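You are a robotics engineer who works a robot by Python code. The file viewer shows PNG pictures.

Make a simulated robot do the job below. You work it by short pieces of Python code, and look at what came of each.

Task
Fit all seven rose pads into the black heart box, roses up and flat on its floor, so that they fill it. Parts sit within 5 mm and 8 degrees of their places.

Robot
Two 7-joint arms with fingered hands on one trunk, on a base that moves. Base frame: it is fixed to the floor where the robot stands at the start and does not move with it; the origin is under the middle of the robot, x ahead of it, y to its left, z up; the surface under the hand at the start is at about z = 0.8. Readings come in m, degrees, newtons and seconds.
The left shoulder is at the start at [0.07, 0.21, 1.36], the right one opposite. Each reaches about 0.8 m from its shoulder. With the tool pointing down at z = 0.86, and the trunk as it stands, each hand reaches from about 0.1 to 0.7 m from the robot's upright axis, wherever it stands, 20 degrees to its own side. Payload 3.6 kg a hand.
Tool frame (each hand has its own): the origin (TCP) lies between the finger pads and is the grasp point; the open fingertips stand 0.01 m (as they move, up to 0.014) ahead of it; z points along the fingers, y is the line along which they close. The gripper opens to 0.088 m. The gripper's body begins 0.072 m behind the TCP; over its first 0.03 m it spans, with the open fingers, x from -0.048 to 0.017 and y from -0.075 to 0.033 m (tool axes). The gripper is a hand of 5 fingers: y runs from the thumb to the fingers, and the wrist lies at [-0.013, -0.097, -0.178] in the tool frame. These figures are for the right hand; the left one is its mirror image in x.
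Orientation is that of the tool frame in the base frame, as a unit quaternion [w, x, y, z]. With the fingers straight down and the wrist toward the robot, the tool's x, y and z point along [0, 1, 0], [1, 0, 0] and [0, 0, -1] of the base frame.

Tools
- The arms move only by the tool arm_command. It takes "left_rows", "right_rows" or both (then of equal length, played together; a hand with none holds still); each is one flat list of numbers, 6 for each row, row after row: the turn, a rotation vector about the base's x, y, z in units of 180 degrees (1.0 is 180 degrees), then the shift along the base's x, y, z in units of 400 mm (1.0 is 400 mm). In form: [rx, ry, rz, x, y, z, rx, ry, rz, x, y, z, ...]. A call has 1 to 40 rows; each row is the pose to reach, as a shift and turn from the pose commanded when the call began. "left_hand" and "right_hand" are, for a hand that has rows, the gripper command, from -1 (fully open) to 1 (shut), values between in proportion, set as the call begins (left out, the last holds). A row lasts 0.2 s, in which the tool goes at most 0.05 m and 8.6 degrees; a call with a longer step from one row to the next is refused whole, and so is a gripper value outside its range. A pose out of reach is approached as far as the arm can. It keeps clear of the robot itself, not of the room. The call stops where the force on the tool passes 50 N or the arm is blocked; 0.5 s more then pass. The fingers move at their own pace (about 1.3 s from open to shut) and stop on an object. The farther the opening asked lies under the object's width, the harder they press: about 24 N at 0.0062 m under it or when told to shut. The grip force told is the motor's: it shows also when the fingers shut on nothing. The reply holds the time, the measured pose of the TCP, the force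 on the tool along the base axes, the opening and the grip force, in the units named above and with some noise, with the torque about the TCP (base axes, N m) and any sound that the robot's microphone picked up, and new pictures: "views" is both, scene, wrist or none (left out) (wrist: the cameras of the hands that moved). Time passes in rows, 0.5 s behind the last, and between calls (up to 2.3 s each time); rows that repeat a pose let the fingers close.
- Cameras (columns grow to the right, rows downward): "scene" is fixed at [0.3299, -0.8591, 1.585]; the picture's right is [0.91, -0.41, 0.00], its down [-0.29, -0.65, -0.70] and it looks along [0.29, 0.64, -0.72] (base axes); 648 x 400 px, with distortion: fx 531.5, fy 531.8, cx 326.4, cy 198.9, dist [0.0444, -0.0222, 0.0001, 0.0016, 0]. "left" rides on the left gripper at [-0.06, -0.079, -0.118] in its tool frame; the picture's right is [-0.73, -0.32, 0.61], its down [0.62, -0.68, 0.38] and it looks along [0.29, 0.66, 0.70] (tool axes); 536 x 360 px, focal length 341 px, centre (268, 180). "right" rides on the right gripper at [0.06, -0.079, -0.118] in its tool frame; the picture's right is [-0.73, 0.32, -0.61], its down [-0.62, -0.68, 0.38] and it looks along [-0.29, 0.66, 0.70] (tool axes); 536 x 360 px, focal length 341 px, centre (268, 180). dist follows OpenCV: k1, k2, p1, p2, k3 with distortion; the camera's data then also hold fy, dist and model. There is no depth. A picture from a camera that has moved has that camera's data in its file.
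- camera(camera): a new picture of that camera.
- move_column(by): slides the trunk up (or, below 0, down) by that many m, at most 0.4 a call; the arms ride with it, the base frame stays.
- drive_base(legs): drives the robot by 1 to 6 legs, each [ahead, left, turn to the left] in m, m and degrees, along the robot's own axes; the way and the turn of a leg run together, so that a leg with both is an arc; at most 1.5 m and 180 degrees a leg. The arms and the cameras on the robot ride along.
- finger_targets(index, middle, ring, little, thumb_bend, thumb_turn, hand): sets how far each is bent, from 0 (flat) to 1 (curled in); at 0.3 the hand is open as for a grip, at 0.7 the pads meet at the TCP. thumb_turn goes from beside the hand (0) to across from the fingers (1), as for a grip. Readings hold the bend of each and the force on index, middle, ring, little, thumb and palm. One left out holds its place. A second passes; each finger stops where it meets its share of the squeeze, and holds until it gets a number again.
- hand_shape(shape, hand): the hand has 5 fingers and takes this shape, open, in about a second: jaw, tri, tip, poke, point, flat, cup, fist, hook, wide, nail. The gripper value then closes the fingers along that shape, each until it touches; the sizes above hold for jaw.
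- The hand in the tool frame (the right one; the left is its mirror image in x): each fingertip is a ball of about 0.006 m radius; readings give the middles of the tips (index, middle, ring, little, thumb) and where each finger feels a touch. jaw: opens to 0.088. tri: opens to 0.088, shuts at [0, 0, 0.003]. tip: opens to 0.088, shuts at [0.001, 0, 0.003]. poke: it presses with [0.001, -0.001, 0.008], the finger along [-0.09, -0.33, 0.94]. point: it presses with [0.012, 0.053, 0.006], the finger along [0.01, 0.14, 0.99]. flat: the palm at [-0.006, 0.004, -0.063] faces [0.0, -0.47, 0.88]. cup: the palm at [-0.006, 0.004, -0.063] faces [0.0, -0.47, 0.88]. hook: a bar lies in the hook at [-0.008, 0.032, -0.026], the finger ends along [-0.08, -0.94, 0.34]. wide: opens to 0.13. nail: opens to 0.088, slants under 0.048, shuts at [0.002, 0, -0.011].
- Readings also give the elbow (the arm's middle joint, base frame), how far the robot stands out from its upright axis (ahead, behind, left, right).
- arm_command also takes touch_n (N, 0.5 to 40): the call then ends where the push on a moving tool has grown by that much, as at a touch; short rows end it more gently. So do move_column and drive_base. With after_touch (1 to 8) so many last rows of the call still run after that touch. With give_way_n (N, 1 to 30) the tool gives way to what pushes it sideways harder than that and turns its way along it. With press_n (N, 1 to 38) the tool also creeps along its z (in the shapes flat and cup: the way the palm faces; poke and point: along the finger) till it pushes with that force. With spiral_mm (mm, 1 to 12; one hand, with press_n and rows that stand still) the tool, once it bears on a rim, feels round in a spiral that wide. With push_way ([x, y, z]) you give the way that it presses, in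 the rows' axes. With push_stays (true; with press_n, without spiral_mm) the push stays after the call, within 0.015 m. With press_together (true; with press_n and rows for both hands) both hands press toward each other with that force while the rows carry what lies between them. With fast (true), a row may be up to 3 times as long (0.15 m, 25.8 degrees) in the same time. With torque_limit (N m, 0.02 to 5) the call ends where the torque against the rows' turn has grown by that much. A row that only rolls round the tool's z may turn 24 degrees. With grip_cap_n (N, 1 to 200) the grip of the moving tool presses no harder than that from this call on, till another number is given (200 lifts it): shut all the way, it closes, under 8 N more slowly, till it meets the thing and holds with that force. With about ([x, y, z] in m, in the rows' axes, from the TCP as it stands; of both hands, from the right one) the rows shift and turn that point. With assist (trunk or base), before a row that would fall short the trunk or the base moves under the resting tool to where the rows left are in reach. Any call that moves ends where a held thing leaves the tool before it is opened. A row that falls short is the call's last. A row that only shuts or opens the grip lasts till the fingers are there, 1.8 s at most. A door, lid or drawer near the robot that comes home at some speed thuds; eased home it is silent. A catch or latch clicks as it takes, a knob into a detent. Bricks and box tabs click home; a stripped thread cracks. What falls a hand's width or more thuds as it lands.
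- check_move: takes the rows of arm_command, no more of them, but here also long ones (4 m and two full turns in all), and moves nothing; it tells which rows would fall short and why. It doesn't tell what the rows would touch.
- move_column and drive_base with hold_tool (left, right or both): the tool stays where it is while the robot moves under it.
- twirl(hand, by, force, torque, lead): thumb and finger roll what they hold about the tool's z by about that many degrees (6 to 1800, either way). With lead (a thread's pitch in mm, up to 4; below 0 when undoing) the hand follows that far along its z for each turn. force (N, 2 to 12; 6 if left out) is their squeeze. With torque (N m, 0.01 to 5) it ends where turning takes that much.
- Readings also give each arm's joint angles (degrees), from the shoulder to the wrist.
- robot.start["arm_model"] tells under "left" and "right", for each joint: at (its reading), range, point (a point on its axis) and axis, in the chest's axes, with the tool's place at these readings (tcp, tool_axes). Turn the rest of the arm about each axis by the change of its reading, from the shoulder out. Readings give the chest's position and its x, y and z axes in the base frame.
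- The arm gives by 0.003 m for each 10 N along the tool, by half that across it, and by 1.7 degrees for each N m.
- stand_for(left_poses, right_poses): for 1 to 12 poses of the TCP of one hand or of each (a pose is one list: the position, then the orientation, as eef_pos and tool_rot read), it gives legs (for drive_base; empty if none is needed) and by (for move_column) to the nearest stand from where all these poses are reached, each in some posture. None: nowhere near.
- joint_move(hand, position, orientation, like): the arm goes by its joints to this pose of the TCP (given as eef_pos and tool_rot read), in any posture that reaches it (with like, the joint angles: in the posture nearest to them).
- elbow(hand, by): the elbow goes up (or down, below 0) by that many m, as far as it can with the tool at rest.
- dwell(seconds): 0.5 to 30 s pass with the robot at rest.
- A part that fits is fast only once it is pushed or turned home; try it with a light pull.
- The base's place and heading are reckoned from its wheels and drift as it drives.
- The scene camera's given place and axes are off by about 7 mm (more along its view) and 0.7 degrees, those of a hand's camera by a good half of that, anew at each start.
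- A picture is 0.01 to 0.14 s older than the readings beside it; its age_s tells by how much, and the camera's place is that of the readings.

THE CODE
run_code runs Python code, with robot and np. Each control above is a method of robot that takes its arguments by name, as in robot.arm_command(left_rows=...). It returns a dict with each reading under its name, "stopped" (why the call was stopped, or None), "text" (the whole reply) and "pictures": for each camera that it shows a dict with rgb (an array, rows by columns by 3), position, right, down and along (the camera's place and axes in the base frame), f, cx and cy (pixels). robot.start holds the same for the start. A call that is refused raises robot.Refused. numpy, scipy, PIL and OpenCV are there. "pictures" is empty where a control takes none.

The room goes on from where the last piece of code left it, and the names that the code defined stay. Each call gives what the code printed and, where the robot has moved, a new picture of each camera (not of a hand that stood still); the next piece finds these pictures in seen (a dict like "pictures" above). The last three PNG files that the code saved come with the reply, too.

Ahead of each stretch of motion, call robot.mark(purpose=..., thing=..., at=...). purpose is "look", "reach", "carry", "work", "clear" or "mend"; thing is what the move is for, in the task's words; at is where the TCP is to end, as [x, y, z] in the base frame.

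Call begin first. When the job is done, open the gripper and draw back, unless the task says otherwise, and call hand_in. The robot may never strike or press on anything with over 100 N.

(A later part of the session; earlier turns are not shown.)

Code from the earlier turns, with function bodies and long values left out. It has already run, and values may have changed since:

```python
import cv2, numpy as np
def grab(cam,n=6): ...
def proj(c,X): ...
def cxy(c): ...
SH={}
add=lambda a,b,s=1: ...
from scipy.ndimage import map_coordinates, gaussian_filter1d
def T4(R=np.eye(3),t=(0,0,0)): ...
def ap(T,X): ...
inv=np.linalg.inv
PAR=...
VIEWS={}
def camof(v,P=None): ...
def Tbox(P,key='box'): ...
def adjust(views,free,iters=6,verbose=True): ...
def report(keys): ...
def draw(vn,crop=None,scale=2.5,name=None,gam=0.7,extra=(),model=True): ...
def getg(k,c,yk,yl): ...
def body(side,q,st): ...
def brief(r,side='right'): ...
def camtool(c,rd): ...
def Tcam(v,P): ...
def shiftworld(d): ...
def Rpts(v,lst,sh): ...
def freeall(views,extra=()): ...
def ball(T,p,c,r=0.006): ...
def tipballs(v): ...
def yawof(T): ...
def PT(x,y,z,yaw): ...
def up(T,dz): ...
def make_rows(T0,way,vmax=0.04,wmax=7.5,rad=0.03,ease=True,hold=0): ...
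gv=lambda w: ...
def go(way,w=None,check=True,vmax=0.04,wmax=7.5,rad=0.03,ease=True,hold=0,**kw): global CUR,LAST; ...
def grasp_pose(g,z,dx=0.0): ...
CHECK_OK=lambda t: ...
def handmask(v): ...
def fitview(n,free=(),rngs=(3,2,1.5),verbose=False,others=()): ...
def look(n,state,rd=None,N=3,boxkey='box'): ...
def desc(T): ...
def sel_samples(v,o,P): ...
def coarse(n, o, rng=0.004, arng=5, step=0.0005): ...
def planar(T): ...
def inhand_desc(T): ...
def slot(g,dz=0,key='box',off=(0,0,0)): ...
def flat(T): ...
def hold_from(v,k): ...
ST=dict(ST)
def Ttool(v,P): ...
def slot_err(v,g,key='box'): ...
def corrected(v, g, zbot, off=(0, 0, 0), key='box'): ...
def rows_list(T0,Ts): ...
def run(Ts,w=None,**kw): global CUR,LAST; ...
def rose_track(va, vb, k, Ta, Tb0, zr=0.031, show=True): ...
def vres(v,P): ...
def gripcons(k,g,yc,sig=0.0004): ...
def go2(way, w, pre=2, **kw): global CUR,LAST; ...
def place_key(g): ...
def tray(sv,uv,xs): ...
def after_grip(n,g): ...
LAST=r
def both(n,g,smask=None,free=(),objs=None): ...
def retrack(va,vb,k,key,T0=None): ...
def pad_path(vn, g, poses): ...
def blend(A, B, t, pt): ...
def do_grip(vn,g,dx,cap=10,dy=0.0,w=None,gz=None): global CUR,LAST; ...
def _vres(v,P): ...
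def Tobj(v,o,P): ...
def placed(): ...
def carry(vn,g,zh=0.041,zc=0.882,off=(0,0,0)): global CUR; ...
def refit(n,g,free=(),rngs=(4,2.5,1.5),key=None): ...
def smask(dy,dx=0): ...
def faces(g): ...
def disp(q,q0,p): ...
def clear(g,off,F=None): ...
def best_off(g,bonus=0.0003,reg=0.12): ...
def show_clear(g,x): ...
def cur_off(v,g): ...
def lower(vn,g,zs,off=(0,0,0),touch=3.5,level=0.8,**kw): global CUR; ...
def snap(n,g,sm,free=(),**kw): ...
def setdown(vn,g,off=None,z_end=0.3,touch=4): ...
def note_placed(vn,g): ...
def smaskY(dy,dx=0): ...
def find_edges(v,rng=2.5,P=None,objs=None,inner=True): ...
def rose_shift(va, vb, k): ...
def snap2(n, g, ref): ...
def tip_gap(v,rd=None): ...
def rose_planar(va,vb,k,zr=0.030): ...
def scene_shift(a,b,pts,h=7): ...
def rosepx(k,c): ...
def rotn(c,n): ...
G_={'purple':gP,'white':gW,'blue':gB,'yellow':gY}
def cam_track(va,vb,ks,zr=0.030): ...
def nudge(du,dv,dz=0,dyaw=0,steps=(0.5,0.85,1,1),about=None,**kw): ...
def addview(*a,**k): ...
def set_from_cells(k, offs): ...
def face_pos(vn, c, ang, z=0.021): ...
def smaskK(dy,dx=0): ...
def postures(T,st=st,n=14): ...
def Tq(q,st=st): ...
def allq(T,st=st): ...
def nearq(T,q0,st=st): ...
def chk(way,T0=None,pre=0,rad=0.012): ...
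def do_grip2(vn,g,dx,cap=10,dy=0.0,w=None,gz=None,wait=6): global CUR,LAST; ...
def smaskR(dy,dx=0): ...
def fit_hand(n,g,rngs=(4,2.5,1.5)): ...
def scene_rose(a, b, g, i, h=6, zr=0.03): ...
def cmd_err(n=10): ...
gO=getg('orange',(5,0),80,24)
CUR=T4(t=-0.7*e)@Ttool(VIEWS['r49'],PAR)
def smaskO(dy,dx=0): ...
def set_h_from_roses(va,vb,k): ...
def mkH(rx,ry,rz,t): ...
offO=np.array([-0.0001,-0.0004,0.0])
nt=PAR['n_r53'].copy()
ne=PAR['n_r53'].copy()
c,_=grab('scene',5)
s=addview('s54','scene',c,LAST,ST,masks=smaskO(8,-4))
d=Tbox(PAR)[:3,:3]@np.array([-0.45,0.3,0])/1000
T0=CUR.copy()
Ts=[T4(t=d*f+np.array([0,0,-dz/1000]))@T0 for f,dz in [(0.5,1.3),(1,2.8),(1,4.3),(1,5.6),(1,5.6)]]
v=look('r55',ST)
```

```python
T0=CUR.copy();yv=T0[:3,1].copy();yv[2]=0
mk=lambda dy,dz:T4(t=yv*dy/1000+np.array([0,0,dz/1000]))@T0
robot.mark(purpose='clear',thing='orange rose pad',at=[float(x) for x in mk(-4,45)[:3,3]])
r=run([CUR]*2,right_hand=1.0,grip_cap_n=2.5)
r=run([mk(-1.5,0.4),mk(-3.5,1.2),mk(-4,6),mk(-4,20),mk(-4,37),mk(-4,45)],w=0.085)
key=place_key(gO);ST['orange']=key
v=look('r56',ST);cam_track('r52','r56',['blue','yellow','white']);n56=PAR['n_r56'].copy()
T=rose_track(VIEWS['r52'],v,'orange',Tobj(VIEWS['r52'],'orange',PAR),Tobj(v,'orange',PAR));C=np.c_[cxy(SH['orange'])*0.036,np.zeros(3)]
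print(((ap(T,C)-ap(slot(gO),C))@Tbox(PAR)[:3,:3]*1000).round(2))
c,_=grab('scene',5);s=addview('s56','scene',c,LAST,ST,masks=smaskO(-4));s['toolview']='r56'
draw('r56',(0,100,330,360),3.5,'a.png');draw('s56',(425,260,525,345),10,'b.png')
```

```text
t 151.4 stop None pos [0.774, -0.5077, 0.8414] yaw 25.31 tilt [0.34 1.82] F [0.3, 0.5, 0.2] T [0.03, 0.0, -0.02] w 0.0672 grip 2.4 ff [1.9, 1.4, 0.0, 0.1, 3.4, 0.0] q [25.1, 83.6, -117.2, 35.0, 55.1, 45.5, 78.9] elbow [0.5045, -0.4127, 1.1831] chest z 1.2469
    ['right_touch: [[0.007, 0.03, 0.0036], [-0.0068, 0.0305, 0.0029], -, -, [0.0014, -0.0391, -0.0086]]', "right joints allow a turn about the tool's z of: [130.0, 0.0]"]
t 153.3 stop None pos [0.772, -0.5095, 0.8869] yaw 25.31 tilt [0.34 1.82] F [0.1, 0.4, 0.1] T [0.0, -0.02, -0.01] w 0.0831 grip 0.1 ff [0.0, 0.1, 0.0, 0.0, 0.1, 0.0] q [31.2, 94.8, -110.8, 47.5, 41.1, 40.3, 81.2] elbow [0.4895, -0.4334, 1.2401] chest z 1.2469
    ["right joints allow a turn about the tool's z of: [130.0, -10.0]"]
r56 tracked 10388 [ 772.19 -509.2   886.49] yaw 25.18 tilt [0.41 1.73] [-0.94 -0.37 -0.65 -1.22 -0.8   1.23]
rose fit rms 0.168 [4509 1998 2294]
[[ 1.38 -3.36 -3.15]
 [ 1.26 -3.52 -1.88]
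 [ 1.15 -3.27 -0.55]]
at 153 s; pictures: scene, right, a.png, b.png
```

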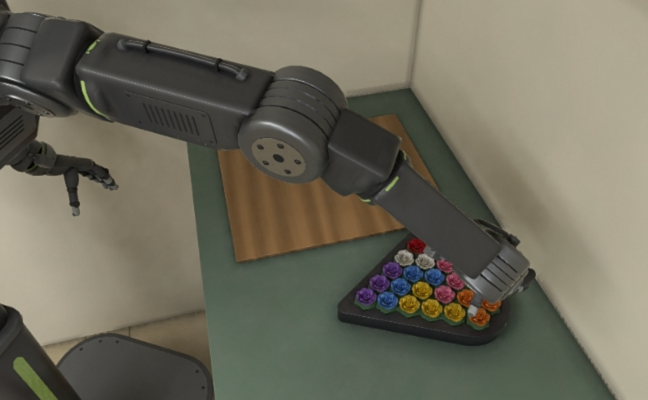

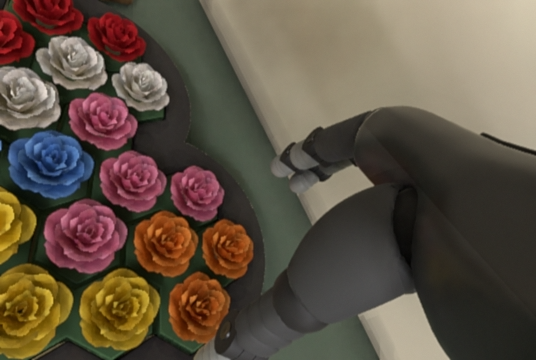

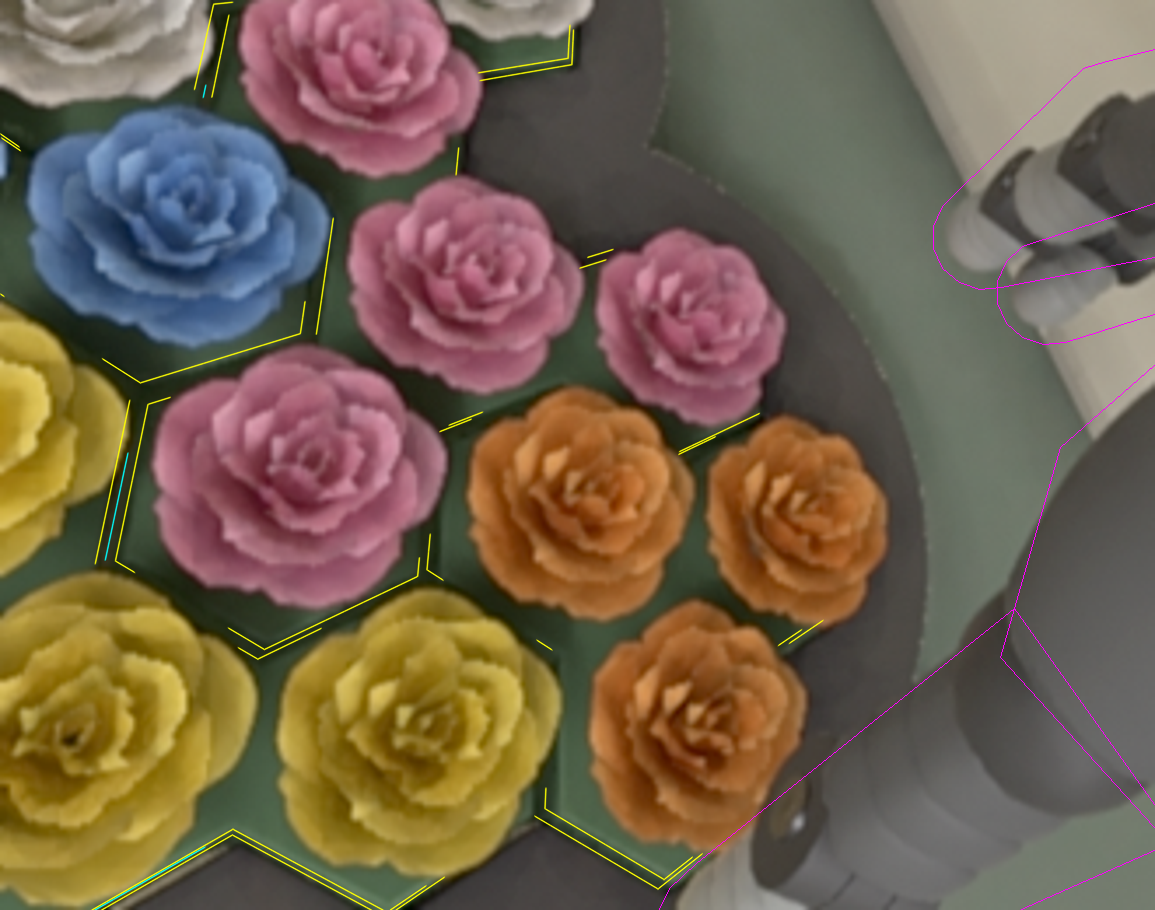

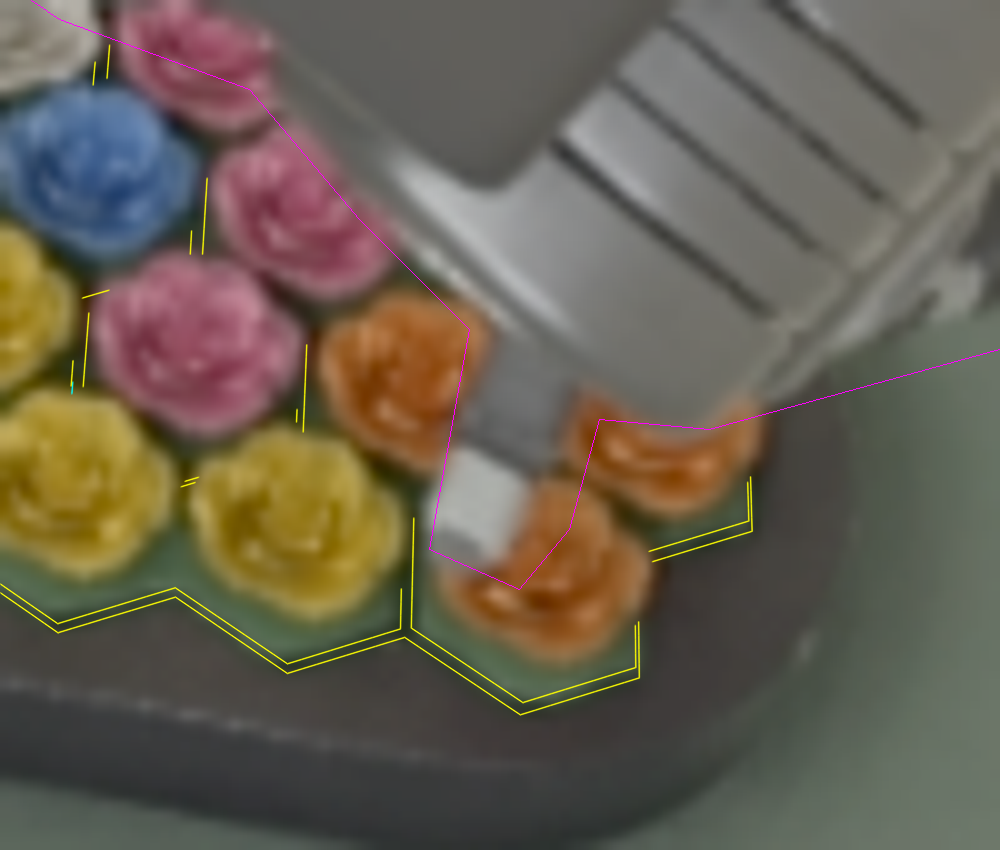

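```python
v=VIEWS['r56'];Hc=inv(Ttool(v,PAR))@Tcam(v,PAR) if True else None
c0=camof(v);allc=[tuple(add(x,g['h'])) for k,g in G_.items() for x in rotn(SH[k],g['rot'])];print(len(allc),len(set(allc)))
Xc=ap(Tbox(PAR),np.c_[cxy(allc)*0.036,np.full(len(allc),0.03)])
hm=np.zeros((360,536),np.uint8)
for pl in v['masks']: cv2.fillPoly(hm,[np.array(pl,np.int32)],1)
hm=cv2.dilate(hm,np.ones((25,25),np.uint8));res=[]
for x in np.arange(0.56,0.76,0.02):
  for y in np.arange(-0.54,-0.3,0.02):
    for z in (0.95,0.98,1.01):
      for yw in (5,15,25):
        T=PT(x,y,z,yw);uv=proj(c0,ap(Ttool(v,PAR)@inv(T),Xc));ok=(uv[:,0]>18)&(uv[:,0]<520)&(uv[:,1]>18)&(uv[:,1]<342)
        n=sum(ok[i] and not hm[int(uv[i,1]),int(uv[i,0])] for i in range(len(uv)))
        res.append((-n,round(float(np.linalg.norm(T[:3,3]-CUR[:3,3])),3),round(x,2),round(y,2),z,yw))
res.sort();print(res[:12])
```

```text
25 25
[(-25, 0.147, np.float64(0.66), np.float64(-0.48), 0.98, 25), (-25, 0.153, np.float64(0.66), np.float64(-0.46), 0.98, 5), (-25, 0.153, np.float64(0.66), np.float64(-0.46), 0.98, 15), (-25, 0.161, np.float64(0.64), np.float64(-0.52), 0.98, 25), (-25, 0.161, np.float64(0.64), np.float64(-0.5), 0.98, 15), (-25, 0.163, np.float64(0.64), np.float64(-0.48), 0.98, 15), (-25, 0.163, np.float64(0.64), np.float64(-0.48), 0.98, 25), (-25, 0.168, np.float64(0.64), np.float64(-0.46), 0.98, 5), (-25, 0.172, np.float64(0.66), np.float64(-0.46), 1.01, 5), (-25, 0.172, np.float64(0.66), np.float64(-0.46), 1.01, 15), (-25, 0.177, np.float64(0.62), np.float64(-0.5), 0.98, 5), (-25, 0.18, np.float64(0.64), np.float64(-0.52), 1.01, 25)]
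at 153 s; pictures: none, as the robot has not moved
```

```python
print([r_ for r_ in res if abs(r_[2]-0.60)<0.001 and r_[4]==1.01 and r_[0]<=-24])
Te=PT(0.60,-0.45,1.02,12)
robot.mark(purpose='clear',thing='heart box',at=[float(x) for x in Te[:3,3]])
r=go([Te],hold=1)
v=look('r57',ST);fitview('r57',[]);report(['n_r57'])
c,_=grab('scene',8);s=addview('s57','scene',c,LAST,ST,masks=[]);s['toolview']='r57'
draw('r57',(0,0,400,360),2.8,'a.png',model=False);draw('s57',(330,210,530,350),5,'b.png')
```

```text
[(-25, 0.211, np.float64(0.6), np.float64(-0.52), 1.01, 5), (-25, 0.211, np.float64(0.6), np.float64(-0.52), 1.01, 15), (-25, 0.211, np.float64(0.6), np.float64(-0.5), 1.01, 5), (-25, 0.213, np.float64(0.6), np.float64(-0.54), 1.01, 15), (-24, 0.211, np.float64(0.6), np.float64(-0.52), 1.01, 25), (-24, 0.211, np.float64(0.6), np.float64(-0.5), 1.01, 15), (-24, 0.212, np.float64(0.6), np.float64(-0.48), 1.01, 5), (-24, 0.212, np.float64(0.6), np.float64(-0.48), 1.01, 15), (-24, 0.212, np.float64(0.6), np.float64(-0.48), 1.01, 25), (np.int64(-24), 0.213, np.float64(0.6), np.float64(-0.54), 1.01, 5), (-24, 0.213, np.float64(0.6), np.float64(-0.54), 1.01, 25), (-24, 0.216, np.float64(0.6), np.float64(-0.46), 1.01, 5)]
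9 rows t 155.4 stop None pos [0.5984, -0.4513, 1.0172] yaw 12.02 tilt [-0.16 -0.02] F [0.1, 0.1, 0.4] T [0.03, -0.01, 0.0] w 0.0831 grip 0.0 ff [0.0, 0.0, 0.0, 0.1, 0.0, 0.0] q [38.5, 144.1, -101.5, 119.0, 38.5, 4.1, 74.0] elbow [0.3188, -0.4741, 1.4242] chest z 1.2465
    ["right joints allow a turn about the tool's z of: [200.0, -360.0]"]
{'r57': (79, 0.53)}
n_r57 [ 1.41 -0.9   0.37  1.64 -0.06 -2.57] +- [0.27 0.27 0.47 1.33 1.33 0.93]
at 155 s; pictures: scene, right, a.png, b.png
```

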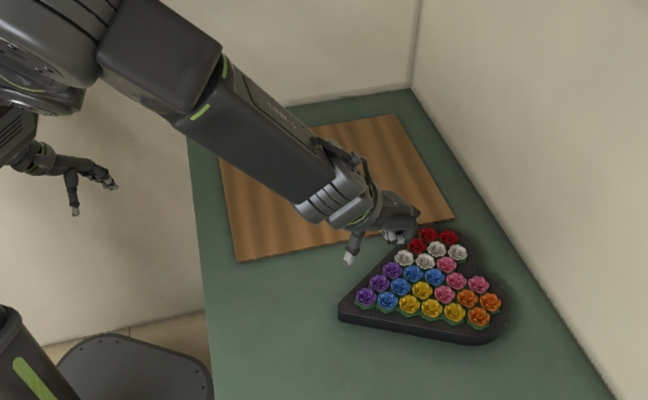

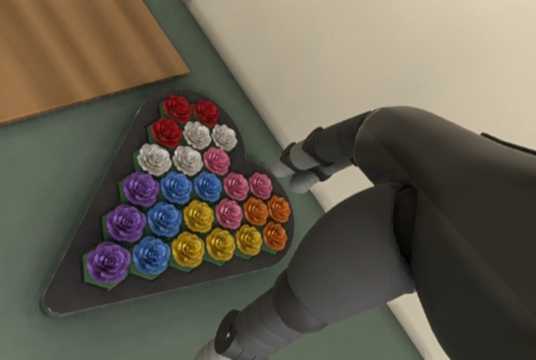

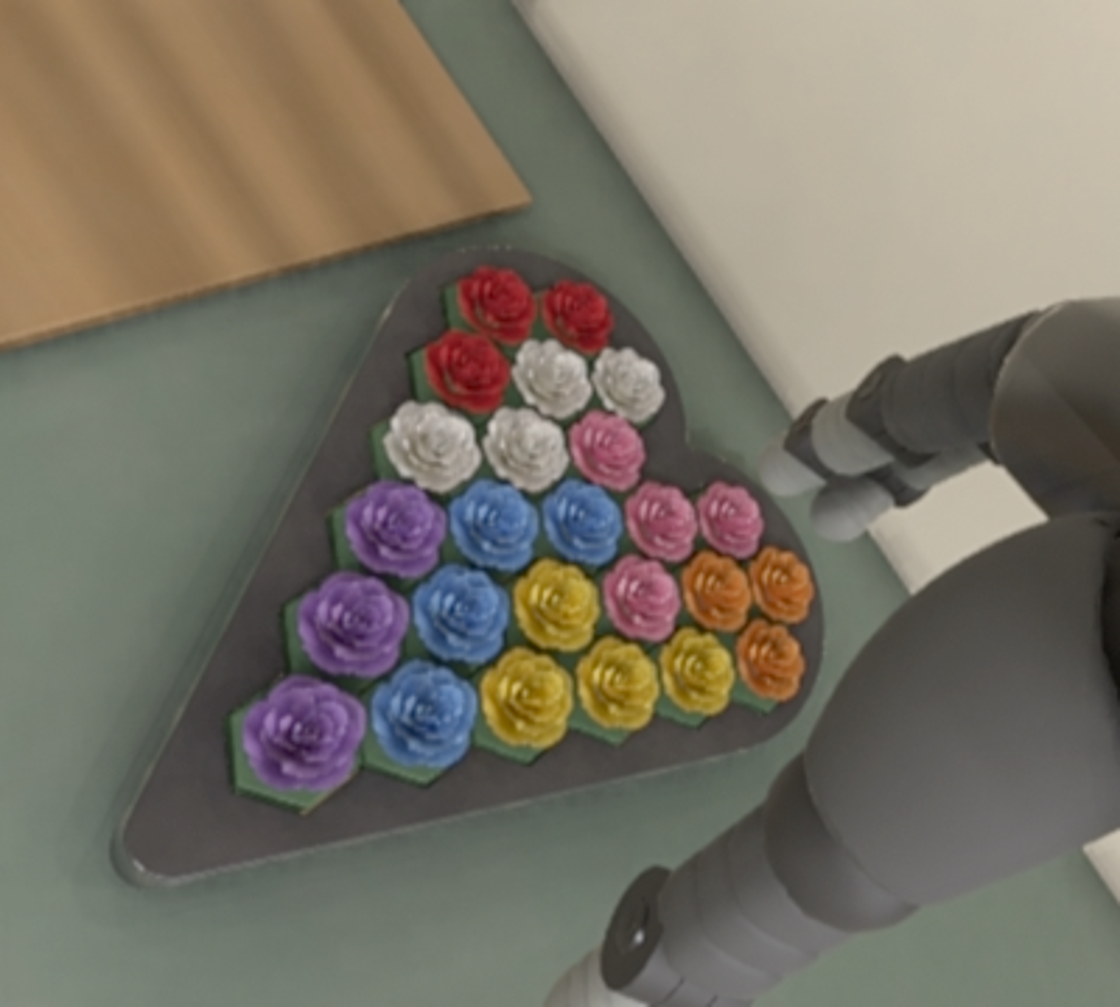

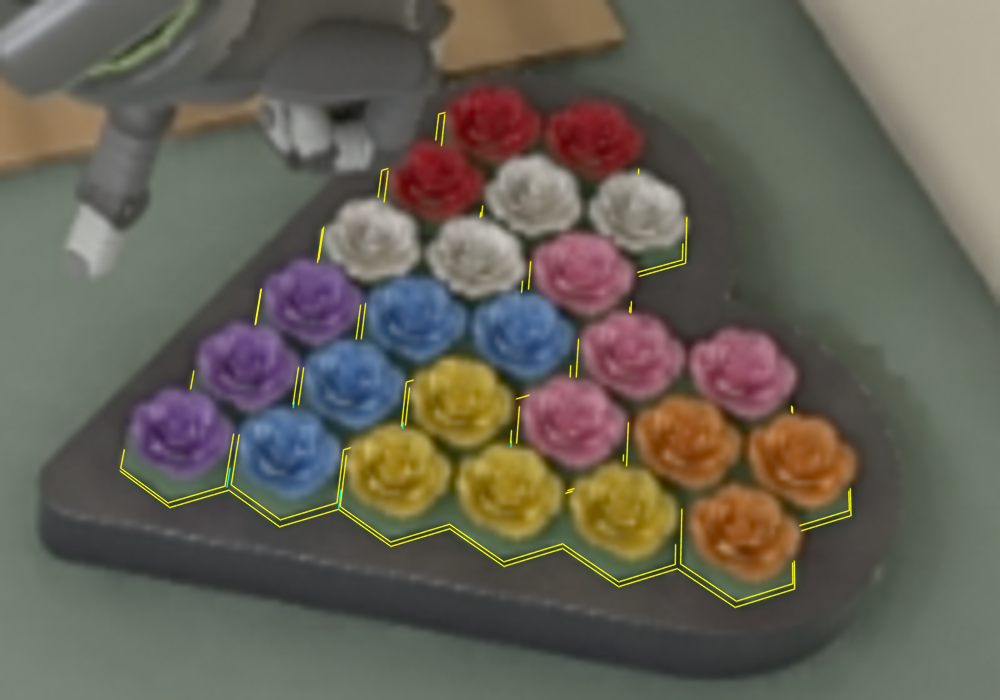

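```python
def rose_centres(vn):
    v=VIEWS[vn];c=camof(v);out={};g=np.arange(-0.0195,0.0196,0.0005);X,Y=np.meshgrid(g,g)
    for k,gg in G_.items():
        for x in rotn(SH[k],gg['rot']):
            cell=tuple(add(x,gg['h']));C=cxy([cell])[0]*0.036;o=np.zeros(2)
            for it in range(5):
                P=ap(Tbox(PAR),np.c_[X.ravel()+C[0]+o[0],Y.ravel()+C[1]+o[1],np.full(X.size,0.029)]);uv=proj(c,P)
                I=np.stack([map_coordinates(v['img'][...,i],[uv[:,1]-.5,uv[:,0]-.5],order=1) for i in range(3)],1)+4;rr=np.hypot(X,Y).ravel()
                ch=I/I.sum(1,keepdims=True);ref=np.median(ch[rr<0.011],0);L=I.sum(1);Lr=np.median(L[rr<0.011])
                tol=0.03 if k=='white' else 0.07
                w=np.exp(-((np.linalg.norm(ch-ref,axis=1)/tol)**4))*(L>(0.62 if k=='white' else 0.45)*Lr)*(rr<0.0185)
                o=o+np.array([(w*X.ravel()).sum(),(w*Y.ravel()).sum()])/w.sum()
            out[(k,cell)]=(ap(Tbox(PAR),np.r_[C+o,0.029])[0],C)
    return out,c['position']
a,pa=rose_centres('s57');b,pb=rose_centres('r57');D={}
for key in a:
    A_=np.zeros((3,3));B_=np.zeros(3)
    for P,p in ((a[key][0],pa),(b[key][0],pb)):
        d=(P-p)/np.linalg.norm(P-p);M=np.eye(3)-np.outer(d,d);A_+=M;B_+=M@p
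    X=ap(inv(Tbox(PAR)),np.linalg.solve(A_,B_))[0];D.setdefault(key[0],[]).append((X-np.r_[a[key][1],0])*1000)
for k,d in D.items(): d=np.array(d);print(k,'mean (u,v,height mm)',d.mean(0).round(1),'heights',d[:,2].round(1))
scene_shift('s32','s57',{'boxtip':(342,310,8),'boxlobe':(490,337,8),'board':(240,258,8)})
```

```text
purple mean (u,v,height mm) [-0.4  0.6 30.2] heights [30.  29.7 30.9]
white mean (u,v,height mm) [-0.   0.9 28.2] heights [28.4 29.1 27.3 27.9]
blue mean (u,v,height mm) [-0.8  1.4 29.3] heights [30.2 28.5 27.9 30.6]
yellow mean (u,v,height mm) [-0.4  1.5 27.5] heights [28.5 27.6 27.5 26.5]
pink mean (u,v,height mm) [-0.4  0.7 28.5] heights [28.5 27.8 29.2 28.4]
red mean (u,v,height mm) [ 2.2  1.  28. ] heights [28.3 28.6 27.2]
orange mean (u,v,height mm) [ 0.4  0.2 28. ] heights [28.7 27.7 27.6]
s32 -> s57 {'boxtip': [-0.04, 0.23], 'boxlobe': [-0.56, -0.01], 'board': [0.02, 0.07]}
at 155 s; pictures: none, as the robot has not moved
```

Request:
hand_in()

```text
Handed in.
```

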